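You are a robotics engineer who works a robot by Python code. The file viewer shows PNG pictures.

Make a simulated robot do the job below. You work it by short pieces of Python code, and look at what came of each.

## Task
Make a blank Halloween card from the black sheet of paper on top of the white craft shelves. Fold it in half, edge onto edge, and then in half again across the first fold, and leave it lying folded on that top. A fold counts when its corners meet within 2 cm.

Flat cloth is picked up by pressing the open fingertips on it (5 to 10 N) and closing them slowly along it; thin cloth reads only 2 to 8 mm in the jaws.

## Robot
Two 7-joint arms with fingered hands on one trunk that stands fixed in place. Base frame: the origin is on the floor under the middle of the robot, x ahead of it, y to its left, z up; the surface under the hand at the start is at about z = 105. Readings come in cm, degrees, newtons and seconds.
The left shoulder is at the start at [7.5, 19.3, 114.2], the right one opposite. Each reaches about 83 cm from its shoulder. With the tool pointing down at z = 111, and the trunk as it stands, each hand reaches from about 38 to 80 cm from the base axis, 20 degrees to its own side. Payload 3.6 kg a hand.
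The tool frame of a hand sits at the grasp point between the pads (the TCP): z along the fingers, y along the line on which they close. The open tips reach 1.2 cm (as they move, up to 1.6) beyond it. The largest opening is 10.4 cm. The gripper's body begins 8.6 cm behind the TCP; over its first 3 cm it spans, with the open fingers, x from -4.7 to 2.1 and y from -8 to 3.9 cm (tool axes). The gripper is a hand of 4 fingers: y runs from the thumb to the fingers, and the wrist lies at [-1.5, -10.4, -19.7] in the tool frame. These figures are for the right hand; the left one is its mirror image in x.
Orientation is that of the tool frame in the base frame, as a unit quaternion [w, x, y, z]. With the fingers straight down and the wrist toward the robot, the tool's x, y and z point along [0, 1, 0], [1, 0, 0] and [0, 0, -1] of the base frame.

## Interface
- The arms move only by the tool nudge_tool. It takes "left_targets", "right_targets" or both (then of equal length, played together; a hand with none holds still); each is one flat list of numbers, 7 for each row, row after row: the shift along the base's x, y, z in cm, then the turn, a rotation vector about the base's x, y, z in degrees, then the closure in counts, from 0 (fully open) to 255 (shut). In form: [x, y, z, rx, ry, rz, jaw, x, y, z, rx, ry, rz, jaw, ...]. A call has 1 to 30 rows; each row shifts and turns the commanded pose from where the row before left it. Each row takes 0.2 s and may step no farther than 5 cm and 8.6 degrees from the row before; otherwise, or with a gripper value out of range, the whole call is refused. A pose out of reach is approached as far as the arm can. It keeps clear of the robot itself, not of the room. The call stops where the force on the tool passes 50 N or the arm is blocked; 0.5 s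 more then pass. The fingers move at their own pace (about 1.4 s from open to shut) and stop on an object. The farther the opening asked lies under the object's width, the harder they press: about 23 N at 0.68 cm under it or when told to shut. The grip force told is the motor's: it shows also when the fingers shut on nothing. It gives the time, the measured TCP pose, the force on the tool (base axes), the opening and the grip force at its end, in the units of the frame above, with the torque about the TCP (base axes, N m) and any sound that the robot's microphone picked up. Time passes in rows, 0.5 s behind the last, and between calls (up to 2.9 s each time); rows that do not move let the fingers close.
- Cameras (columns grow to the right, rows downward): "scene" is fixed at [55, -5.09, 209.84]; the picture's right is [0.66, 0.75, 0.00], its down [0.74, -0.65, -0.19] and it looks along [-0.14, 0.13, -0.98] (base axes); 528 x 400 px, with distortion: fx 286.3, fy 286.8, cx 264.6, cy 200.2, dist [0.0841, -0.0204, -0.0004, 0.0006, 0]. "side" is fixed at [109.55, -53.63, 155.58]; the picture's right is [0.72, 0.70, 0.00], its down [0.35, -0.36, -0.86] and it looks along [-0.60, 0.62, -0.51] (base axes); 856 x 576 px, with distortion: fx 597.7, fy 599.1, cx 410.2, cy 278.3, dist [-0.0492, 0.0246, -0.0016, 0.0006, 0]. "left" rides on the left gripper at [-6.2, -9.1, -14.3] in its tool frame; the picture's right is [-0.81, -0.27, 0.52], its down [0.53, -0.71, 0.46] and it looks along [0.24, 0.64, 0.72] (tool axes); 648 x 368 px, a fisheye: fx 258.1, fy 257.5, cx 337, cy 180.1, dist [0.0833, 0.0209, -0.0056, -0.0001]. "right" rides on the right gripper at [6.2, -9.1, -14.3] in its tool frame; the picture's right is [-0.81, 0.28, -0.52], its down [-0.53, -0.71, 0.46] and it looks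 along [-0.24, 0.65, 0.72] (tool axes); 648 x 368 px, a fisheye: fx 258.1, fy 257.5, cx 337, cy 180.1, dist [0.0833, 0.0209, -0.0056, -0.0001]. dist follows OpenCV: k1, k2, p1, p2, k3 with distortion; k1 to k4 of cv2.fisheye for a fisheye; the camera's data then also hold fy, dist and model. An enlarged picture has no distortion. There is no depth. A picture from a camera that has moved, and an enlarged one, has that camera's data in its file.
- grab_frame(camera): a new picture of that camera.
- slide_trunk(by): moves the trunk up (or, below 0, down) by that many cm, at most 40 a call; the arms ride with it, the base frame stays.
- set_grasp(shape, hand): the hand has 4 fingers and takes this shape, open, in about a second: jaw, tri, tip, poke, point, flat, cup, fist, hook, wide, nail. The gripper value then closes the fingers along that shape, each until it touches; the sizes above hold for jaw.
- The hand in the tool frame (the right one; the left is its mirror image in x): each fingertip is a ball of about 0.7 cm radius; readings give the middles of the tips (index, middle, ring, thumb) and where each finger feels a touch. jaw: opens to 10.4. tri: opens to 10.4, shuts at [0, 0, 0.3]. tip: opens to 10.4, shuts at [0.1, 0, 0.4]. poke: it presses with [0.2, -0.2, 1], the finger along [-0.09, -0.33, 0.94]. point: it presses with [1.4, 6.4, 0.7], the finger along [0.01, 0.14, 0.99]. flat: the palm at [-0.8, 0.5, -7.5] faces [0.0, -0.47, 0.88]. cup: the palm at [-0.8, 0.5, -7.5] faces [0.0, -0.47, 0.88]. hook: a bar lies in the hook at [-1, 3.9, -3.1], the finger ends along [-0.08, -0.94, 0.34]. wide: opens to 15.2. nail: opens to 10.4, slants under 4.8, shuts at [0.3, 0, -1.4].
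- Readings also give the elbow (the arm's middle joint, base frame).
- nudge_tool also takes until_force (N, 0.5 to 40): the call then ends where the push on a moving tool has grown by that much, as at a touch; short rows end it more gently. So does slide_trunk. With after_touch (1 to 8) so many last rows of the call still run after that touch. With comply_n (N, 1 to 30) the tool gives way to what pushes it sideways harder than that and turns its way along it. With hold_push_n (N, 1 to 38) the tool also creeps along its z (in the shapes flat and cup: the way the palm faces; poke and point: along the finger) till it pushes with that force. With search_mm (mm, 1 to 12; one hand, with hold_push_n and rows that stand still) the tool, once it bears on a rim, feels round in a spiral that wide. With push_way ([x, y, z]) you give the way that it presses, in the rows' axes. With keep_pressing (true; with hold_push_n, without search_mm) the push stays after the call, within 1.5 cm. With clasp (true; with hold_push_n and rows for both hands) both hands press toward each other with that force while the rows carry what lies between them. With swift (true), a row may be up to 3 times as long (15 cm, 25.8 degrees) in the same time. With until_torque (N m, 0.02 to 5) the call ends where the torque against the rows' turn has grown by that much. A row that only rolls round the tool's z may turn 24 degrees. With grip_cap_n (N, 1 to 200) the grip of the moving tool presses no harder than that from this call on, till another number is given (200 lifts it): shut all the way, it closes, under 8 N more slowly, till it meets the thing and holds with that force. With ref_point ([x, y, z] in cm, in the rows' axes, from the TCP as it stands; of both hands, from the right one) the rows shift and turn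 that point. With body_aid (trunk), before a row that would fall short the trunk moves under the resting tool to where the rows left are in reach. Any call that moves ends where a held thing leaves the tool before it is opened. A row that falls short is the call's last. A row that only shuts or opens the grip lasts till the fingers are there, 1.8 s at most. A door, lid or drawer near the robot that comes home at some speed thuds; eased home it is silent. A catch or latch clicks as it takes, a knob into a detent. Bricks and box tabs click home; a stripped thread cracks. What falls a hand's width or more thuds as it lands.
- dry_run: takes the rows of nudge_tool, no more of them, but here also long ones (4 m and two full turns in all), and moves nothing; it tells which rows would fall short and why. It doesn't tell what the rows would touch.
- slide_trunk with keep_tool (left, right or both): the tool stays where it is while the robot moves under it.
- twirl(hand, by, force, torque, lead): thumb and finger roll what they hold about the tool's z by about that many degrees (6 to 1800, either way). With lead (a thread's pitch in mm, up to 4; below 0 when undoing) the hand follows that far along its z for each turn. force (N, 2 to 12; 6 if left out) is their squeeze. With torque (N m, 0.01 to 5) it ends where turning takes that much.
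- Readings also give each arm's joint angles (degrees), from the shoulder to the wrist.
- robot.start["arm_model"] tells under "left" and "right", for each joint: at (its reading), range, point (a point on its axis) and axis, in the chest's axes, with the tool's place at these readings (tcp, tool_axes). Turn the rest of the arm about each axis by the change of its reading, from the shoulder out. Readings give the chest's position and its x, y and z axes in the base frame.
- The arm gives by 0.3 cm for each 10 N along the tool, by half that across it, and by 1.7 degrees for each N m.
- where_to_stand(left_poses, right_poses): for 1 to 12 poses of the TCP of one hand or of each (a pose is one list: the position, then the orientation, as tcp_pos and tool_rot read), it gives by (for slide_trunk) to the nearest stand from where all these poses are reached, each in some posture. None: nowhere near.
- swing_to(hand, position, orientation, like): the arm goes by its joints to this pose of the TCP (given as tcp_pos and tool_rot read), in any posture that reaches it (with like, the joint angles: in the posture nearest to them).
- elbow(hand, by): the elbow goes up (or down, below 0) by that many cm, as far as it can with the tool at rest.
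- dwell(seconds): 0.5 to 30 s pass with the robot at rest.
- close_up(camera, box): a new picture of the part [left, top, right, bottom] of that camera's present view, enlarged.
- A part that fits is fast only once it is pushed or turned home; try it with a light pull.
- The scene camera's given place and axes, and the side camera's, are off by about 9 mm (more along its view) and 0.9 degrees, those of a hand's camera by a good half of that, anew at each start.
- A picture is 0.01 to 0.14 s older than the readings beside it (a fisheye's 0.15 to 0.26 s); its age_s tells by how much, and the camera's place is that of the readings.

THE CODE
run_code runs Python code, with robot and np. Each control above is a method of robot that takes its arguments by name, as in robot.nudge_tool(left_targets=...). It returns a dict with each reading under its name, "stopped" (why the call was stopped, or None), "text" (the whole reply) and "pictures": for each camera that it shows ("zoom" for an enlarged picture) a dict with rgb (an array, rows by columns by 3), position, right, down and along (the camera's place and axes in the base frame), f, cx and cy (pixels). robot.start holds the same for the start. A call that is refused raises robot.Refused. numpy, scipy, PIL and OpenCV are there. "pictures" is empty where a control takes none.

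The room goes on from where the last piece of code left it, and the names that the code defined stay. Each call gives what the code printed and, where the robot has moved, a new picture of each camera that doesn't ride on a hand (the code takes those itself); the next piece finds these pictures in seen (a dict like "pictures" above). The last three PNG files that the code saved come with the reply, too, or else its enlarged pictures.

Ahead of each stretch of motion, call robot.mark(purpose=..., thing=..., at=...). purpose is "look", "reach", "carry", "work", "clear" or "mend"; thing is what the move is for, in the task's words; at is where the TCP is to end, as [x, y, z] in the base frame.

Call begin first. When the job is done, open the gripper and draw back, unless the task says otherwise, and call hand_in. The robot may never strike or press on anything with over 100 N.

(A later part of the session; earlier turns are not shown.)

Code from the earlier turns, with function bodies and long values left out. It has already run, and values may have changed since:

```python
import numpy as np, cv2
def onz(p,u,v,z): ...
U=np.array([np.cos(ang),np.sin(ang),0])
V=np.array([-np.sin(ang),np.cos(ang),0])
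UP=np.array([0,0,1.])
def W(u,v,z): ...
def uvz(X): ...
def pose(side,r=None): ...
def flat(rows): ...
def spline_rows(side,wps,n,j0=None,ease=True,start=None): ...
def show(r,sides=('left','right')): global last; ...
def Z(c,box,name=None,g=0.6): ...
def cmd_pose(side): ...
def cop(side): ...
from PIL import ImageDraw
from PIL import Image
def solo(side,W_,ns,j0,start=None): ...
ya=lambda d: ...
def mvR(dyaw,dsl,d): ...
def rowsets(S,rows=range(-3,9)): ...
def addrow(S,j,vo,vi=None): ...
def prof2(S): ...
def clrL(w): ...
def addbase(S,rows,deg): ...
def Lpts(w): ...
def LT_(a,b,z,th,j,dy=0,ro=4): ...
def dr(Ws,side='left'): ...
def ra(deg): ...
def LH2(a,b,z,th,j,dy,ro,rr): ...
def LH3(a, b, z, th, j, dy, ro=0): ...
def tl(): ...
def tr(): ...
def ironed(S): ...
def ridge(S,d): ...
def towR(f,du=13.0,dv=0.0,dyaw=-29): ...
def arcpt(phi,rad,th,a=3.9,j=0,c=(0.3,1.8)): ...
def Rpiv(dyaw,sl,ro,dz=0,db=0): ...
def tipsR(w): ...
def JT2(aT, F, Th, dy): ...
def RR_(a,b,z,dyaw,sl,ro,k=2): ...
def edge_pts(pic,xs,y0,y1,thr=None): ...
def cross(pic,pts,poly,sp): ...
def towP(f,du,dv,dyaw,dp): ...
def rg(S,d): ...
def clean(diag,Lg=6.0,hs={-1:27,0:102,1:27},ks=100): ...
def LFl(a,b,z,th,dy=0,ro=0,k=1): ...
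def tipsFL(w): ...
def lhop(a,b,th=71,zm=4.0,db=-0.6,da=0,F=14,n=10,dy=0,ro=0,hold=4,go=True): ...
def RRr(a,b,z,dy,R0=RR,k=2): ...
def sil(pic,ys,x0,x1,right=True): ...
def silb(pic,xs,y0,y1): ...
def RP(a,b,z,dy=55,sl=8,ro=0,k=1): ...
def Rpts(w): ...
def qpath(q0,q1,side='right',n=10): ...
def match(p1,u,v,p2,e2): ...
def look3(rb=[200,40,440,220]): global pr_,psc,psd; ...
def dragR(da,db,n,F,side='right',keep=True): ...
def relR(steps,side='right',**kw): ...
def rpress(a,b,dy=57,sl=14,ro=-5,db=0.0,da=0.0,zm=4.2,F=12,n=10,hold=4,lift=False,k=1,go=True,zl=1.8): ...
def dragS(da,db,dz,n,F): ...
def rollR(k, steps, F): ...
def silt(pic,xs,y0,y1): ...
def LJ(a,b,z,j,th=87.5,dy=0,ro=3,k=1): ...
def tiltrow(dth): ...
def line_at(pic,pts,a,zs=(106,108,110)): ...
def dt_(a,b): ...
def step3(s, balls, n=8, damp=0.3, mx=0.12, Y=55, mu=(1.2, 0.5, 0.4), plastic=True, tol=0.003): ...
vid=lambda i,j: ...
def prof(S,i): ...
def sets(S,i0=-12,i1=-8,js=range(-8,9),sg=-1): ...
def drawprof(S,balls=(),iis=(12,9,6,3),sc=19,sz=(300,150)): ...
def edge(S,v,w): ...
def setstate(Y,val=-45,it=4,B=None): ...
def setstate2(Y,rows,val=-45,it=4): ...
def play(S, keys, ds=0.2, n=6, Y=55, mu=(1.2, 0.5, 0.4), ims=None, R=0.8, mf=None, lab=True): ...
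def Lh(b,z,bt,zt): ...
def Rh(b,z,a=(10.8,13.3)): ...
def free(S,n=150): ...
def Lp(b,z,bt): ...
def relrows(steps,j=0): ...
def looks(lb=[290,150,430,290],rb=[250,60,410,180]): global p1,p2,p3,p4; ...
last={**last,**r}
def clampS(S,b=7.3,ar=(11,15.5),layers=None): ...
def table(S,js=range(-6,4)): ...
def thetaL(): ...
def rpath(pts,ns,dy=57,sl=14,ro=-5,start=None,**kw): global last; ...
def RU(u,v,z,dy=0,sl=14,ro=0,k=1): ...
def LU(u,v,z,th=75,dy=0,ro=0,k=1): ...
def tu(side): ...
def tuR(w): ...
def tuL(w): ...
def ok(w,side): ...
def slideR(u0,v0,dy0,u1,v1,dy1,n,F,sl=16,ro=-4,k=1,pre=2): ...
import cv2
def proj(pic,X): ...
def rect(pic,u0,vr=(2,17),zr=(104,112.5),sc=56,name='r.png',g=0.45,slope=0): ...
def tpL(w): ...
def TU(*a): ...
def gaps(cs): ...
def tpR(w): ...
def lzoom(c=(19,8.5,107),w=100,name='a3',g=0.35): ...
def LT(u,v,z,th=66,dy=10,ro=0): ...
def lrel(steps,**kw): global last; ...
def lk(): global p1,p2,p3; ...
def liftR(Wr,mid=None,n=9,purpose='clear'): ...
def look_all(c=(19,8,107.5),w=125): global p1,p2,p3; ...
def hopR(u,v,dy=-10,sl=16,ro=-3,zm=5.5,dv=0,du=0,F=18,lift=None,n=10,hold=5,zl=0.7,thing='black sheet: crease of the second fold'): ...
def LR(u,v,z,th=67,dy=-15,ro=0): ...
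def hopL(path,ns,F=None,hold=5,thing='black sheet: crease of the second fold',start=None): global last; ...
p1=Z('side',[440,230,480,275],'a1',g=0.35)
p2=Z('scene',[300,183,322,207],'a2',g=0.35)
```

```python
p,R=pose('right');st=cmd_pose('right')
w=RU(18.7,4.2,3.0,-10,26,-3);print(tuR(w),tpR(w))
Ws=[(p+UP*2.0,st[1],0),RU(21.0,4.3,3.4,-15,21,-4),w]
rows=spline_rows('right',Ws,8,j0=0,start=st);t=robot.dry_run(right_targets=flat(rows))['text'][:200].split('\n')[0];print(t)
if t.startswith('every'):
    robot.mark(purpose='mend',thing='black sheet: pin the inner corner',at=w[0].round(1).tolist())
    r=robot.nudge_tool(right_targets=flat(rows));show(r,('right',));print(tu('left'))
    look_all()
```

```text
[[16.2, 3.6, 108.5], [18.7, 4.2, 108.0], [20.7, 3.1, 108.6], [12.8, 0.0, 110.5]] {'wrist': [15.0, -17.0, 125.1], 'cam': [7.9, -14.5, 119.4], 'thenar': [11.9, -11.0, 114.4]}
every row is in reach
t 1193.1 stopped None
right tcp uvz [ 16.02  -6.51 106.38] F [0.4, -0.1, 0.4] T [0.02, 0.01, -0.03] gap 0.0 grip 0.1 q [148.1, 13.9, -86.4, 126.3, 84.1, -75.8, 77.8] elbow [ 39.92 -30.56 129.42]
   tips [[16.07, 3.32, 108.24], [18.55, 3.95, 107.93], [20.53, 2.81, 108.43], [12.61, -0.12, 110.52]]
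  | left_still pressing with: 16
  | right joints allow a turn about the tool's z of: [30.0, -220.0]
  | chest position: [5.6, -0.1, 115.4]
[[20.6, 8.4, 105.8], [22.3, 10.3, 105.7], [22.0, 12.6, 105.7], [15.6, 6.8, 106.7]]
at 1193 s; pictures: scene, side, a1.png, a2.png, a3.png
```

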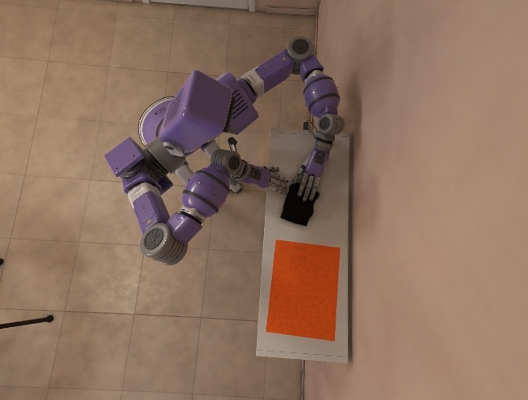

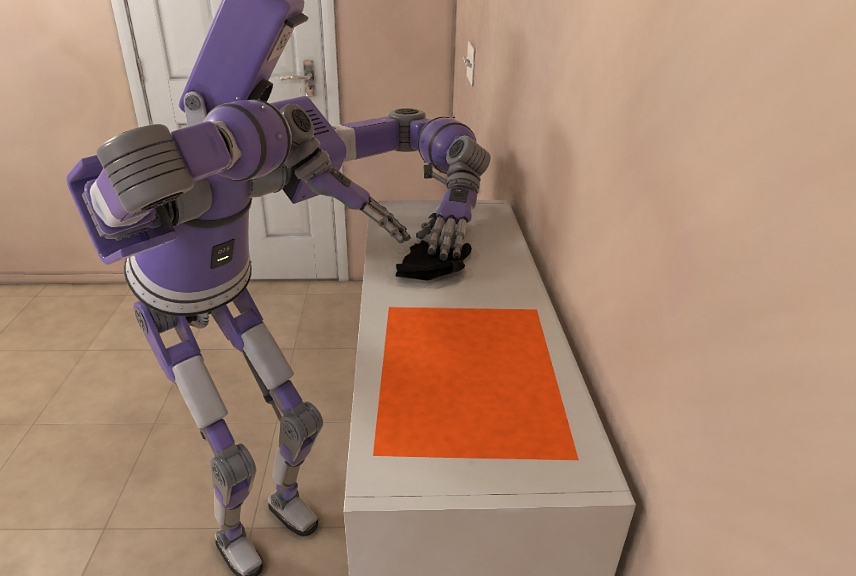

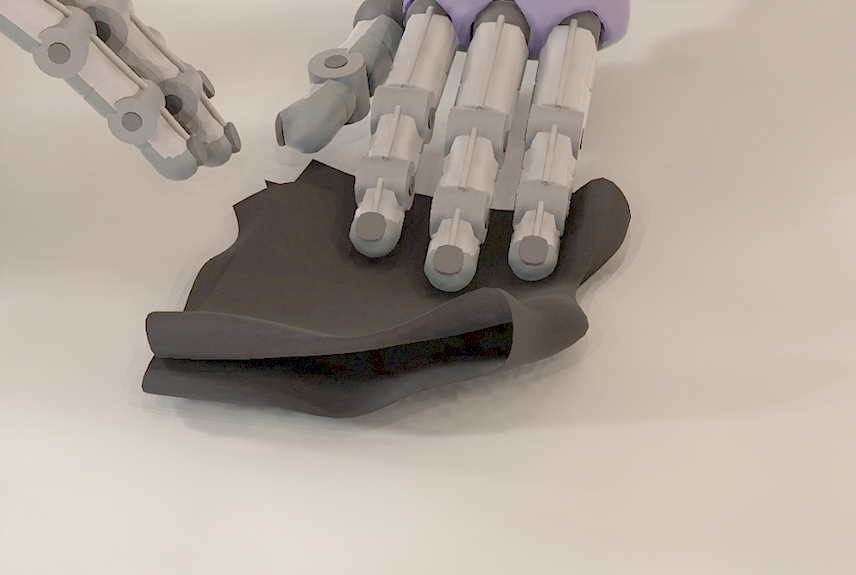

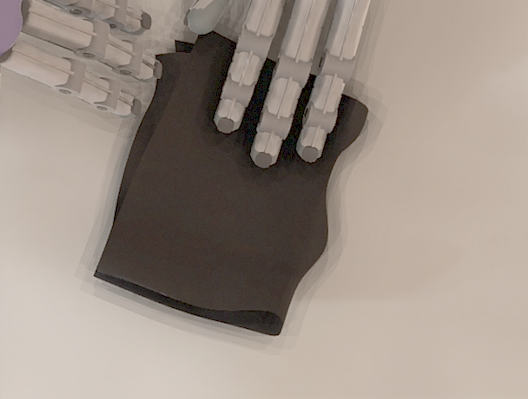

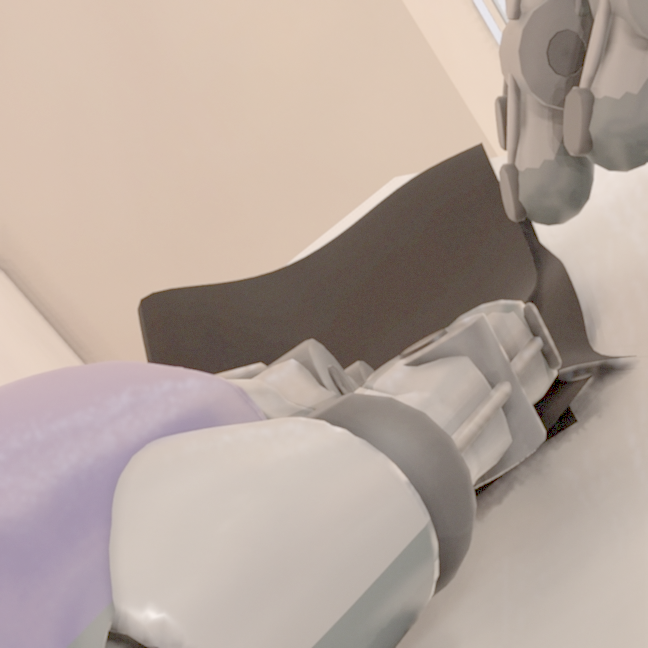

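```python
p1=Z('side',[400,228,440,268],'a1',g=0.35);p2=Z('scene',[283,176,308,201],'a2',g=0.35);p3=Z('right',[215,60,375,200],'a3',g=0.4)
```

```text
at 1193 s; pictures: a1.png, a2.png, a3.png
```

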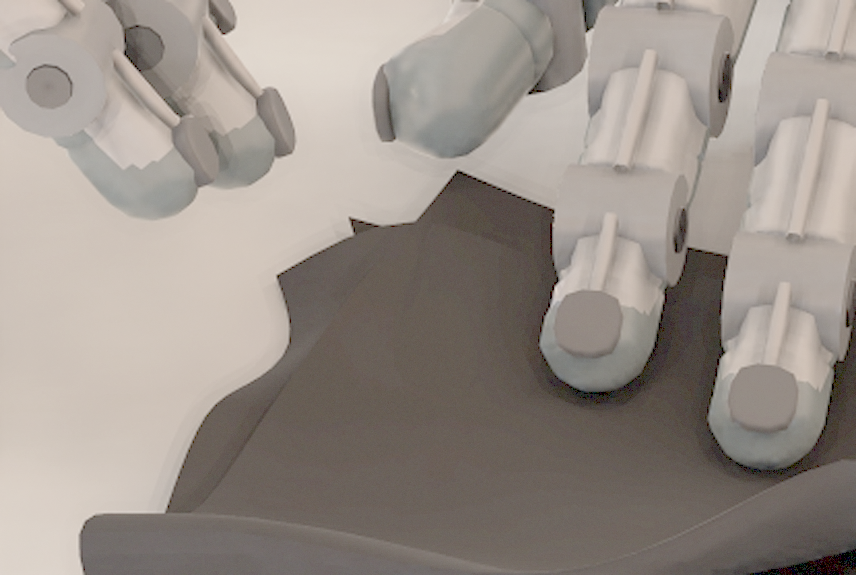

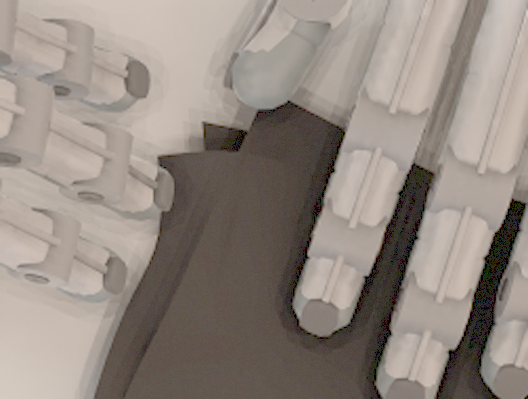

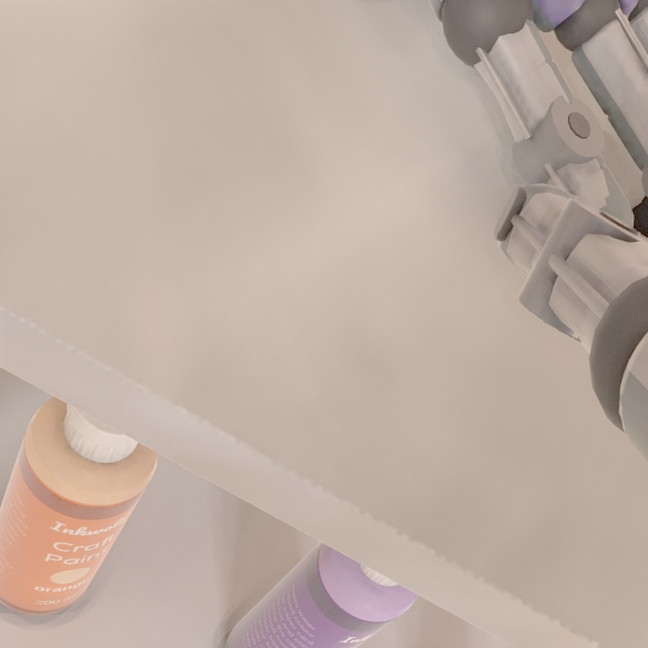

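```python
print('D',TU((p1,458,171),(p2,266,92)))
print('B',TU((p1,349,217),(p2,202,122)))
print('A',TU((p1,277,275),(p2,159,157)))
for q in [(240,150),(200,220),(165,310),(125,395)]: print('Dedge',uvz(onz(p2,*q,105.6)).round(2))
for q in [(155,245),(120,320),(95,395)]: print('Aedge',uvz(onz(p2,*q,105.3)).round(2))
for q in [(418,222),(355,285),(290,375),(205,500)]: print('Dedge s',uvz(onz(p1,*q,105.6)).round(2))
print(tu('right'))
```

```text
D (array([ 15.78,   6.86, 105.82]), array([0.01, 0.01]))
B (array([ 16.46,   5.41, 105.54]), array([0.02, 0.02]))
A (array([ 17.22,   4.44, 105.13]), array([0.03, 0.03]))
Dedge [ 17.12   6.31 105.6 ]
Dedge [ 18.79   5.4  105.6 ]
Dedge [ 20.92   4.62 105.6 ]
Dedge [ 22.93   3.73 105.6 ]
Aedge [ 19.34   4.4  105.3 ]
Aedge [ 21.12   3.61 105.3 ]
Aedge [ 22.89   3.06 105.3 ]
Dedge s [ 16.77   6.25 105.6 ]
Dedge s [ 18.47   5.32 105.6 ]
Dedge s [ 20.83   4.34 105.6 ]
Dedge s [ 23.98   3.11 105.6 ]
[[16.1, 3.3, 108.2], [18.5, 4.0, 107.9], [20.5, 2.8, 108.4], [12.6, -0.1, 110.5]]
at 1193 s; pictures: none, as the robot has not moved
```

```python
pl,Rl=pose('left');stl=cmd_pose('left')
wl=LR(13.5,6.5,7.5,76,-15,0)
WL=[(pl+UP*2.0,stl[1],0),(pl+UP*5.5,stl[1],0),LR(19.5,11.0,8.0,73,-15,1),wl]
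rl=spline_rows('left',WL,14,j0=0,start=stl)
wr=RU(30.5,0.0,8.5,-5,16,-3)
rr=spline_rows('right',[RU(21.5,0.5,7.0,-8,22,-3),wr],14,j0=0)
t=robot.dry_run(left_targets=flat(rl),right_targets=flat(rr))['text'][:300];print(t);print(tuL(wl),tpL(wl),tpR(wr))
if t.startswith('every'):
    robot.mark(purpose='mend',thing='black sheet: let the top layer rise',at=wl[0].round(1).tolist())
    r=robot.nudge_tool(left_targets=flat(rl),right_targets=flat(rr));last={**last,**r};print(r['stopped'],tu('left'),tu('right'))
    p1=Z('side',[385,205,495,295],'a1',g=0.45);p2=Z('scene',[275,178,334,235],'a2',g=0.45);p3=Z('right',[215,60,375,200],'a3',g=0.35)
```

```text
every row is in reach
left fingertips at the last pose, as now bent (base frame): [[36.7, 19.1, 112.5], [39.2, 19.4, 112.1], [40.6, 21.4, 112.3], [32.1, 21.2, 113.9]]
right fingertips at the last pose, as now bent (base frame): [[46.2, 6.0, 113.8], [48.6, 5.0, 113.7], [49.4, 2.9, 114.0], [41.1, 5.3,
[[12.2, 2.3, 112.6], [13.9, 4.2, 112.3], [13.5, 6.5, 112.5], [7.3, 0.7, 113.8]] {'wrist': [-9.8, 11.0, 124.5], 'cam': [-9.3, 2.9, 119.5], 'body': [7.0, 9.8, 117.1], 'thenar': [-3.6, 4.7, 115.3]} {'wrist': [28.5, -24.1, 126.6], 'cam': [21.2, -21.2, 121.2], 'thenar': [25.0, -16.6, 117.0]}
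None [[12.3, 2.4, 112.3], [14.0, 4.2, 111.9], [13.4, 6.5, 112.2], [7.5, 0.6, 113.8]] [[28.0, -0.9, 113.7], [30.4, -0.1, 113.6], [32.5, -1.1, 113.9], [24.8, -5.1, 114.9]]
at 1197 s; pictures: scene, side, a1.png, a2.png, a3.png
```

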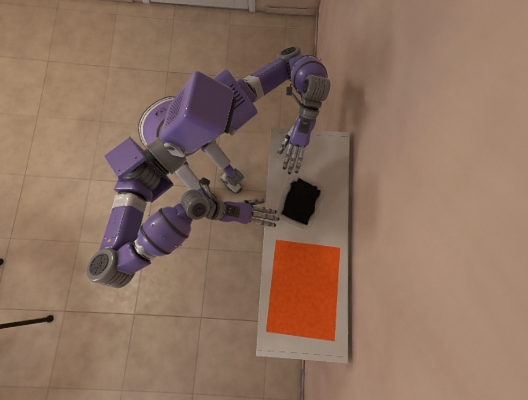

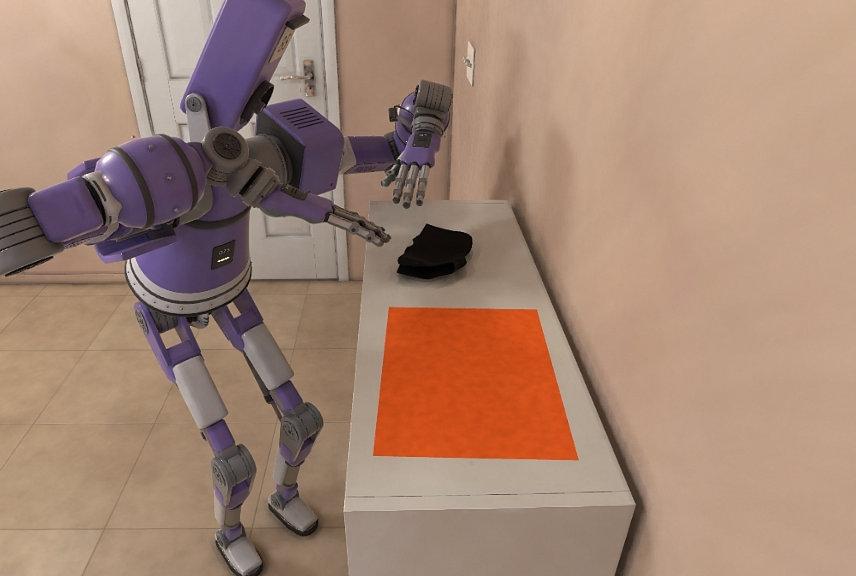

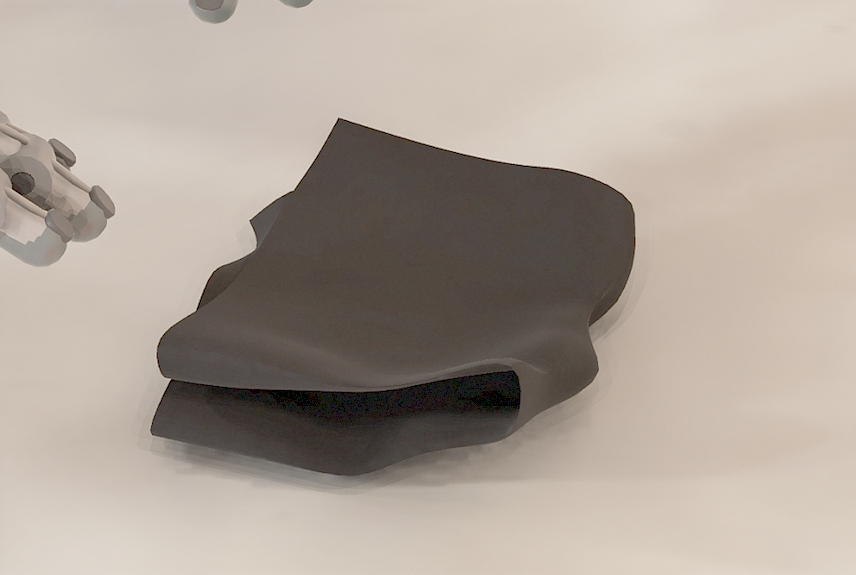

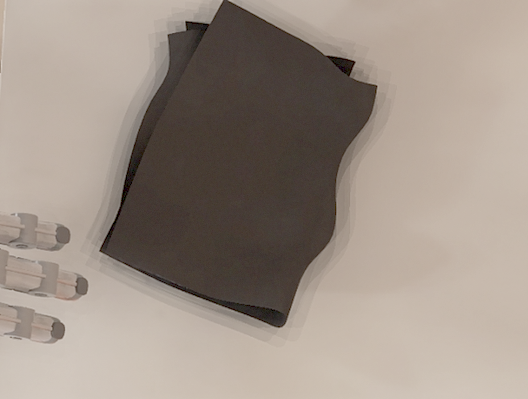

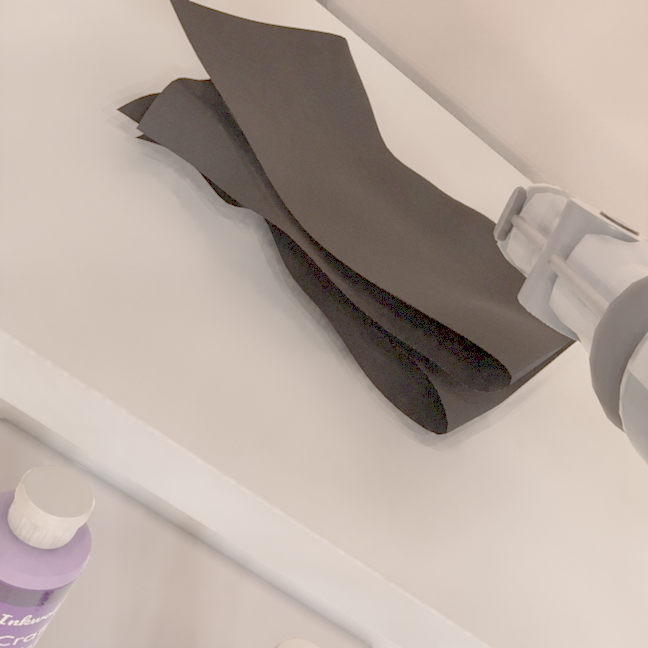

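```python
def rectv(pic,a,b,zr=(104.5,112),sc=56,name='r.png',g=0.35,ext=1.5):
    a=np.array(a,float);b=np.array(b,float);L=np.linalg.norm(b-a);e=(b-a)/L
    ss=np.arange(-ext,L+ext,1/sc);zs=np.arange(zr[1],zr[0],-1/sc);SS,ZZ=np.meshgrid(ss,zs)
    uu=a[0]+e[0]*SS.ravel();vv=a[1]+e[1]*SS.ravel()
    X=W(0,0,0)[None]+uu[:,None]*U+vv[:,None]*V+ZZ.ravel()[:,None]*UP
    q=proj(pic,X).reshape(*SS.shape,2).astype(np.float32);im=cv2.remap(pic['rgb'],q[...,0],q[...,1],cv2.INTER_CUBIC)
    im=cv2.GaussianBlur(im,(0,0),1.2);im=(255*(im/255.)**g).astype(np.uint8);I=Image.fromarray(im);d=ImageDraw.Draw(I)
    for s in range(int(np.ceil(-ext)),int(L+ext)+1):
        x=(s+ext)*sc;d.text((x+2,I.size[1]-12),str(s),fill='blue')
        for z in range(int(np.ceil(zr[0])),int(zr[1])+1):
            y=(zr[1]-z)*sc;d.ellipse([x-1,y-1,x+1,y+1],fill='red' if z==105 else 'cyan')
    for z in range(int(np.ceil(zr[0])),int(zr[1])+1): d.text((2,(zr[1]-z)*sc-10),str(z),fill='blue')
    I.save(name);return I
print('D',TU((p1,338,118),(p2,224,0)))
print('A',TU((p1,249,220),(p2,168,33),(p3,137,129)))
print('B',TU((p2,186,22),(p3,117,109)))
print('M1',TU((p1,159,360),(p2,100,250),(p3,511,380)))
print('M2',TU((p1,151,433),(p3,443,433)))
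print('C',uvz(onz(p3,134,138,105.05)))
p3=Z('right',[235,70,365,170],'a3',g=0.3)
rectv(p3,(16.6,5.6),(29.3,1.4),name='a2.png')
p4=lzoom((19,9,107),125,'a1')
```

```text
D (array([ 15.13,   7.62, 108.84]), array([0.04, 0.04]))
A (array([ 16.4 ,   4.99, 106.37]), array([0.11, 0.08, 0.08]))
B (array([ 15.6 ,   5.98, 106.03]), array([0.02, 0.02]))
M1 (array([ 28.27,   1.72, 108.52]), array([0.24, 0.2 , 0.22]))
M2 (array([ 27.87,   1.64, 105.97]), array([0.11, 0.11]))
C [ 16.12   6.92 105.05]
at 1197 s; pictures: a3.png, a2.png, a1.png
```

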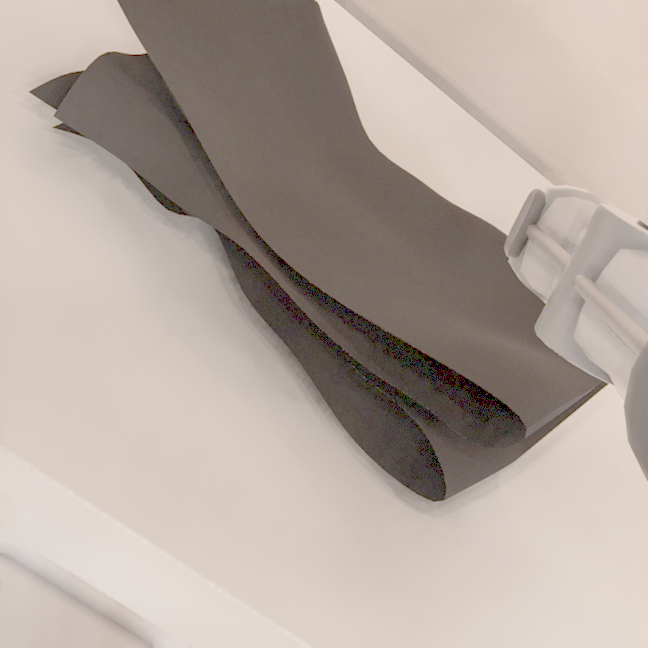

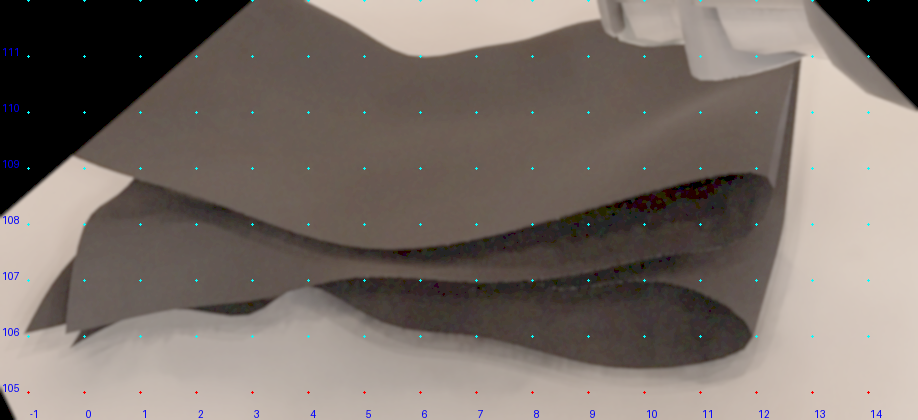

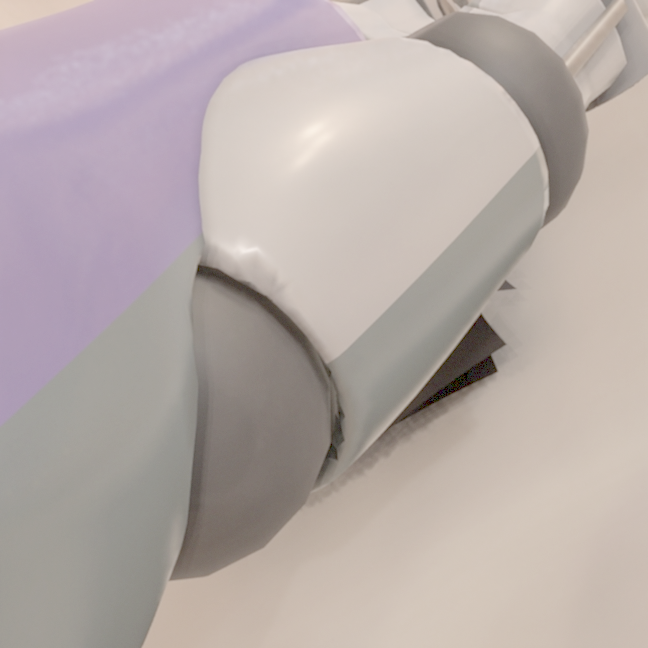

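```python
Ws=[LR(16.0,5.1,4.2,73,-10,1),LR(17.1,5.4,1.9,71,-10,2),LR(17.7,6.35,0.95,70,-10,3)]
print(tuL(Ws[-1]),tpL(Ws[-1]))
rows=spline_rows('left',Ws,14,j0=0)
t=robot.dry_run(left_targets=flat(rows))['text'][:200].split('\n')[0];print(t)
if t.startswith('every'):
    robot.mark(purpose='mend',thing='black sheet: pin the lower layers',at=Ws[-1][0].round(1).tolist())
    r=robot.nudge_tool(left_targets=flat(rows));last={**last,**r};print(r['stopped'],r['left_contact_force'],tu('left'))
    p1=Z('side',[385,205,495,295],'a1',g=0.45);p2=Z('scene',[275,174,334,231],'a2',g=0.45);p3=Z('right',[215,60,375,200],'a3',g=0.35)
```

```text
[[16.8, 2.1, 106.2], [18.3, 4.1, 105.9], [17.7, 6.4, 106.0], [11.9, 0.1, 107.1]] {'wrist': [-7.0, 9.5, 115.2], 'cam': [-5.3, 1.1, 111.0], 'body': [10.5, 9.3, 109.7], 'thenar': [0.6, 3.1, 107.3]}
every row is in reach
None [0.0, -0.2, 0.1] [[16.7, 2.1, 106.3], [18.3, 4.0, 106.0], [17.5, 6.3, 106.1], [11.8, 0.0, 107.2]]
at 1201 s; pictures: scene, side, a1.png, a2.png, a3.png
```

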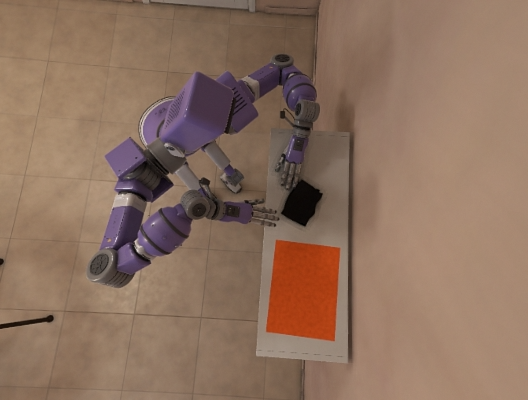

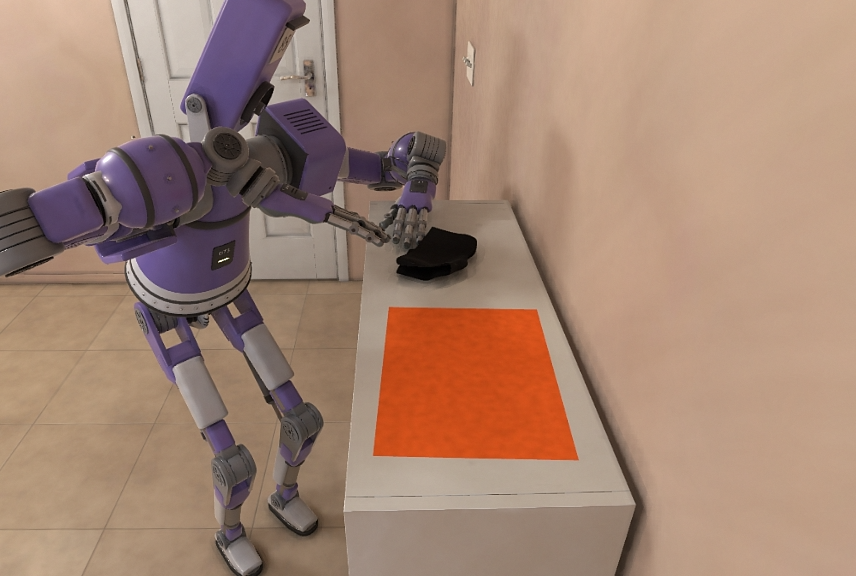

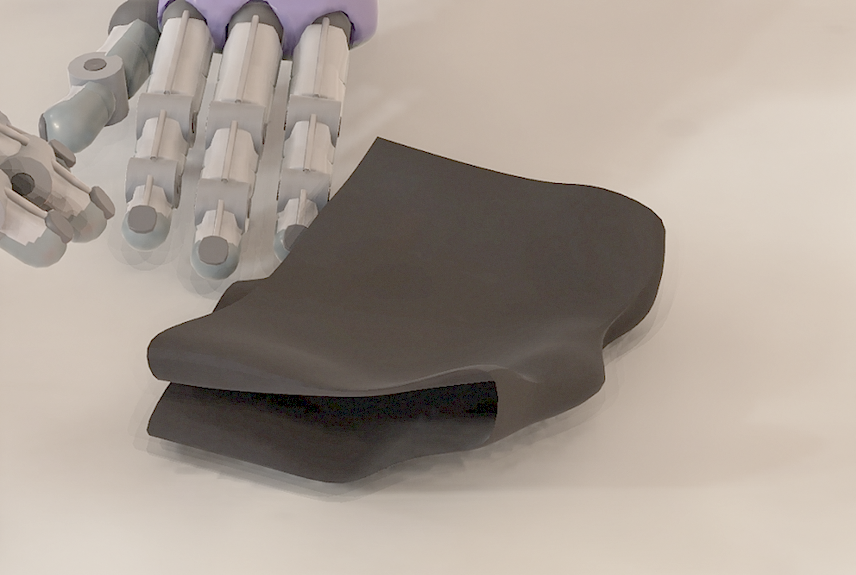

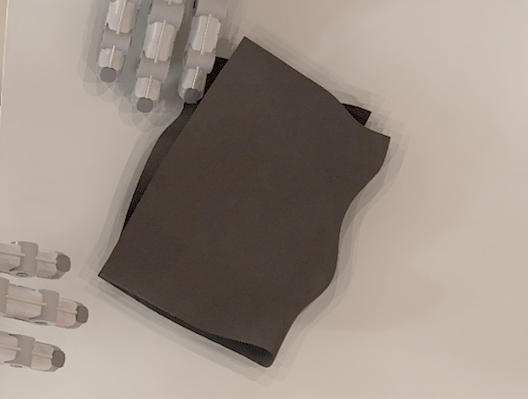

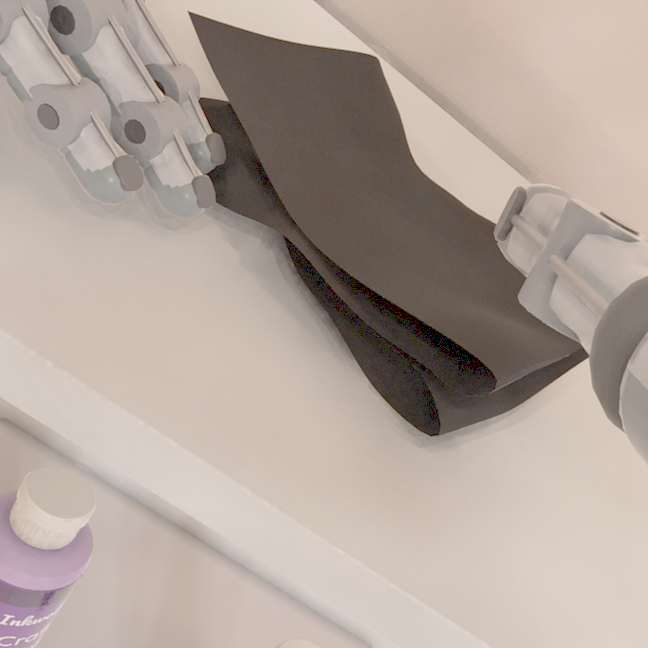

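```python
print('D',TU((p1,378,137),(p2,245,37),(p3,188,12)))
print('M1',TU((p1,149,365),(p2,99,275),(p3,495,386)))
print('M2',TU((p1,147,432),(p3,437,434)))
print('K',TU((p1,496,425),(p2,270,366)))
print('rear',TU((p1,665,228),(p2,390,137)))
```

```text
D (array([ 15.55,   8.76, 108.44]), array([0.06, 0.08, 0.06]))
M1 (array([ 28.03,   1.56, 108.2 ]), array([0.18, 0.09, 0.18]))
M2 (array([ 27.73,   1.53, 105.9 ]), array([0.09, 0.09]))
K (array([ 32.36,  10.08, 108.36]), array([0.02, 0.02]))
rear (array([ 20.37,  16.33, 107.65]), array([0.01, 0.01]))
at 1201 s; pictures: none, as the robot has not moved
```

```python
Ws=[RU(27.0,4.4,6.3,-19,11,0),RU(26.75,5.0,4.2,-20,10,0),RU(26.75,5.0,2.0,-20,10,0)]
print(tuR(Ws[-1]),tpR(Ws[-1]))
rows=spline_rows('right',Ws,13,j0=0)
t=robot.dry_run(right_targets=flat(rows))['text'][:200].split('\n')[0];print(t)
if t.startswith('every'):
    robot.mark(purpose='mend',thing='black sheet: crease of the first fold',at=Ws[-1][0].round(1).tolist())
    r=robot.nudge_tool(right_targets=flat(rows));last={**last,**r};print(r['stopped'],r['right_contact_force'],tu('right'))
    p1=Z('side',[385,205,495,295],'a1',g=0.45);p2=Z('scene',[275,174,334,231],'a2',g=0.45);p3=Z('right',[215,60,375,200],'a3',g=0.35)
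```

```text
[[24.2, 4.8, 107.3], [26.7, 5.0, 107.0], [28.5, 3.4, 107.3], [20.1, 1.5, 108.2]] {'wrist': [18.4, -19.1, 117.5], 'cam': [12.2, -13.7, 112.8], 'thenar': [17.0, -9.8, 108.9]}
every row is in reach
None [0.5, 0.7, -0.2] [[24.1, 4.9, 107.4], [26.6, 5.1, 107.3], [28.4, 3.5, 107.4], [19.9, 1.6, 108.2]]
at 1204 s; pictures: scene, side, a1.png, a2.png, a3.png
```

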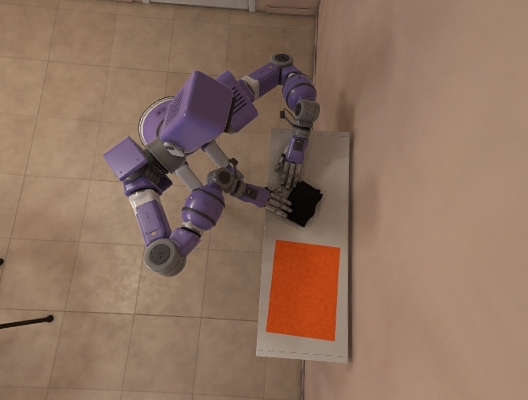

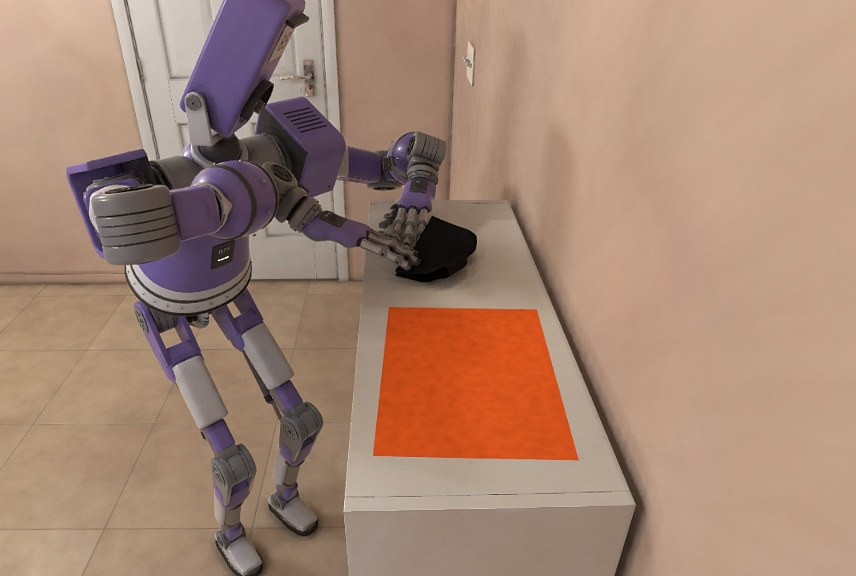

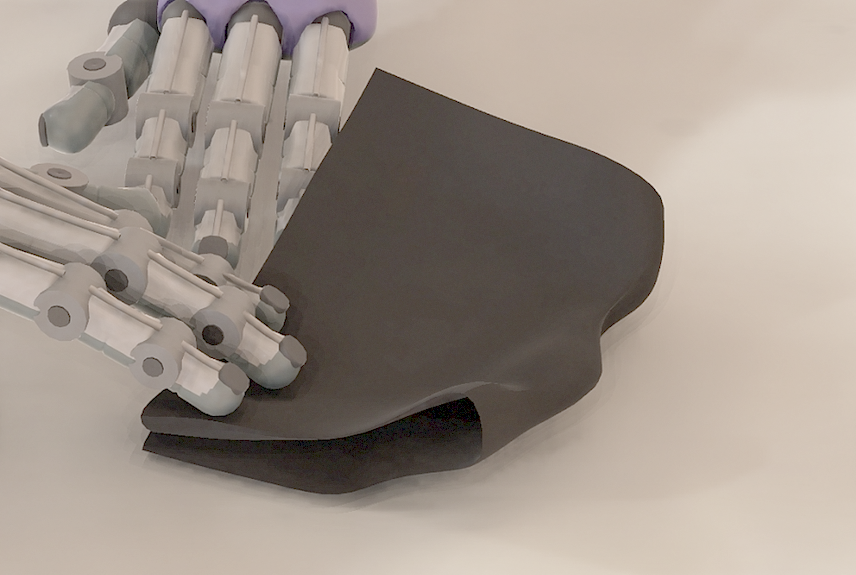

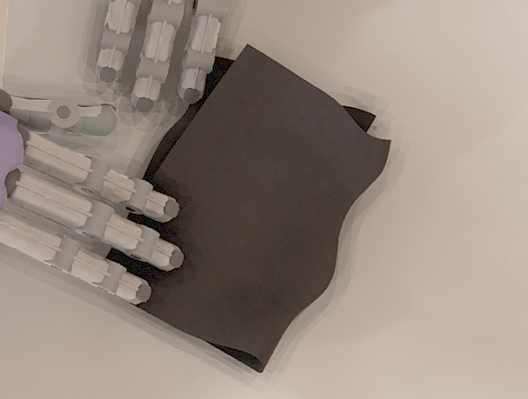

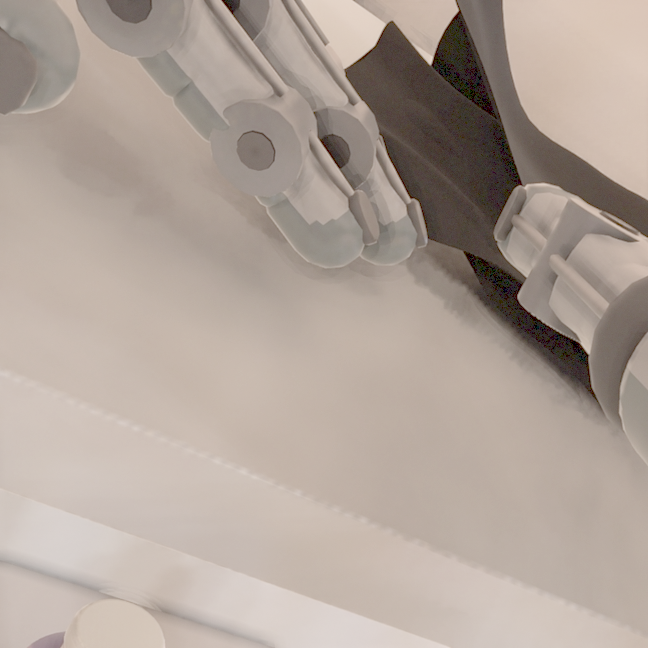

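```python
hopL([LR(17.55,6.25,3.2,71,-10,3),LR(18.6,8.0,3.2,71,-11,3),LR(18.7,8.1,0.9,70,-11,4)],[3,3,4],F=14,thing='black sheet: pin the lower layers')
p1=Z('side',[385,205,495,295],'a1',g=0.45);p2=Z('scene',[275,174,334,231],'a2',g=0.45);p3=Z('right',[235,50,395,190],'a3',g=0.35)
```

```text
None [0.2, 0.0, 0.3] [[17.8, 3.8, 106.3], [19.2, 5.6, 106.2], [18.6, 7.9, 106.0], [12.9, 1.8, 107.2]]
t 1207.6 stopped None
left tcp uvz [10.05  6.2  99.48] F [0.4, -1.2, 12.9] T [-0.6, -0.84, -0.01] gap 0.0 grip 0.1 q [5.0, 63.1, 38.9, 133.1, 108.0, -61.0, -26.8] elbow [-31.01   1.35 102.01]
   tips [[17.56, 3.9, 105.66], [19.34, 5.81, 105.67], [18.8, 8.21, 105.54], [12.69, 1.96, 106.25]]
  | left_mean force: [-0.55, 0.43, 6.42]
  | left_still pressing with: 14
  | left_touch: [[-1.3, 9.44, -1.83], -, -, -]
  | right_mean force: [-0.08, -0.34, -0.04]
  | left joints allow a turn about the tool's z of: [180.0, -20.0]
  | chest position: [5.76, -0.02, 115.34]
cop [ 18.47   6.93 105.05]
at 1208 s; pictures: scene, side, a1.png, a2.png, a3.png
```

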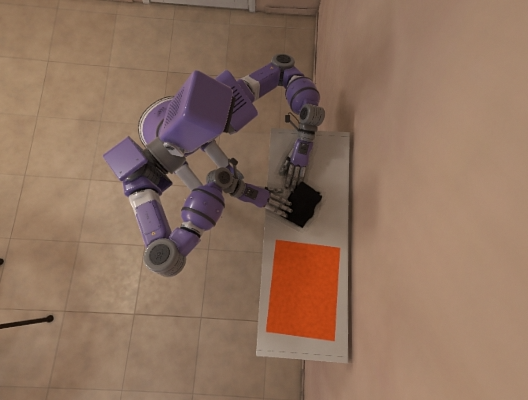

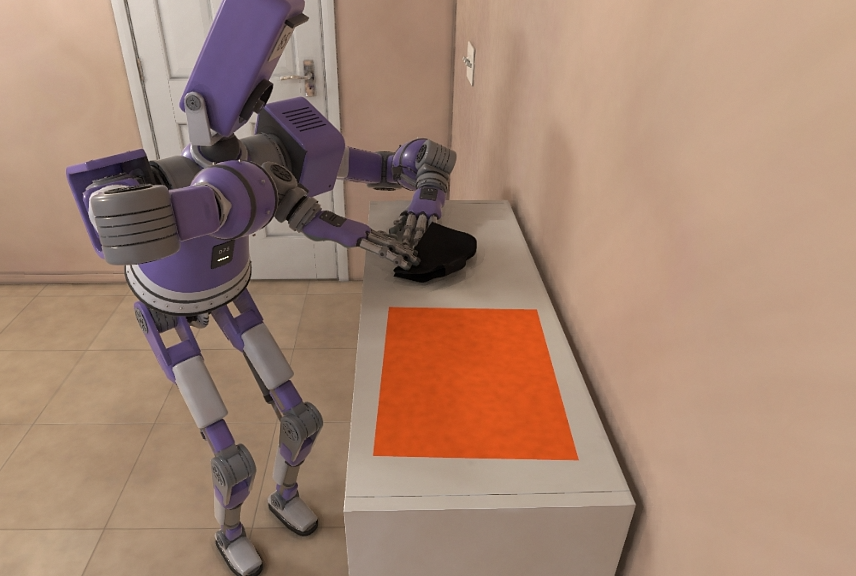

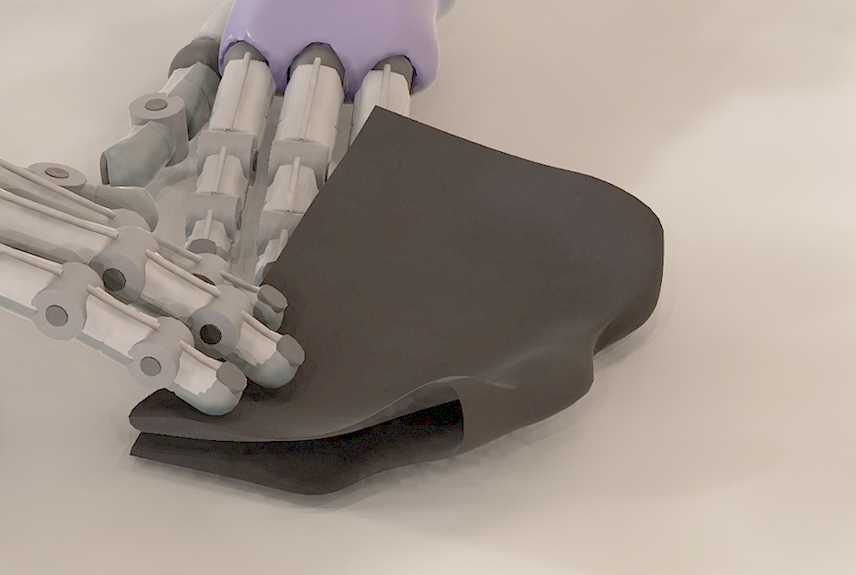

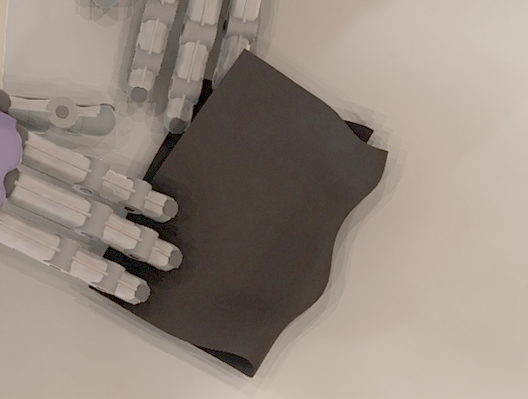

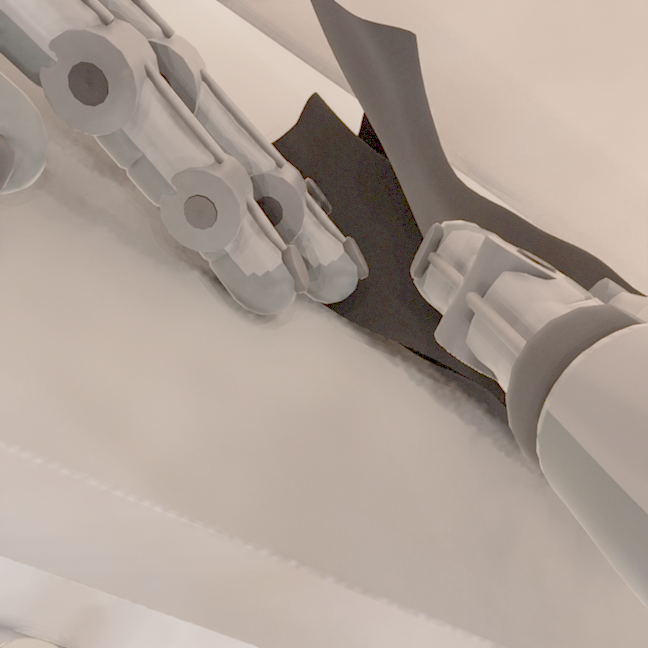

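```python
print('D',TU((p1,375,106),(p2,244,48)))
print('M1',TU((p1,130,420),(p2,90,286)))
print('K',TU((p1,462,445),(p2,252,377)))
print('rear',TU((p1,663,232),(p2,388,151)))
print('inner',TU((p2,374,130),(p3,317,92)))
Ws=[RU(26.75,5.0,1.1,-20,10,1)]
rows=solo('right',Ws,[4],0,start=RU(26.75,5.0,2.0,-20,10,0)[:2])
robot.mark(purpose='mend',thing='black sheet: crease of the first fold',at=Ws[-1][0].round(1).tolist())
r=robot.nudge_tool(right_targets=flat(rows)+[0]*14);last={**last,**r};show(r,('right',))
p1=Z('side',[385,205,495,295],'a1',g=0.45);p2=Z('scene',[275,174,334,231],'a2',g=0.45);p3=Z('right',[235,50,395,190],'a3',g=0.35)
```

```text
D (array([ 16.4 ,   8.55, 109.79]), array([0.03, 0.03]))
M1 (array([ 28.33,   1.07, 106.54]), array([0.06, 0.06]))
K (array([ 32.91,   9.19, 108.13]), array([0.05, 0.05]))
rear (array([ 21.16,  16.15, 107.93]), array([0.03, 0.03]))
inner (array([ 19.87,  15.69, 106.61]), array([0.07, 0.07]))
t 1210.1 stopped None
right tcp uvz [ 22.44  -3.41 101.24] F [0.0, 0.5, 0.1] T [0.02, -0.01, 0.0] gap 0.0 grip 0.1 q [135.8, 20.6, -97.4, 138.6, 42.7, -81.8, 100.4] elbow [ 43.99 -32.15 122.52]
   tips [[24.3, 4.84, 106.58], [26.87, 5.02, 106.48], [28.48, 3.41, 106.45], [20.1, 1.6, 107.49]]
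  | left_mean force: [1.08, -1.23, 14.96]
  | left_still pressing with: 14
  | left_touch: [-, [1.09, 10.27, -1.35], -, -]
  | right_mean force: [-0.08, -0.04, 0.32]
  | right joints allow a turn about the tool's z of: [80.0, -60.0]
  | chest position: [5.75, -0.05, 115.22]
at 1210 s; pictures: scene, side, a1.png, a2.png, a3.png
```

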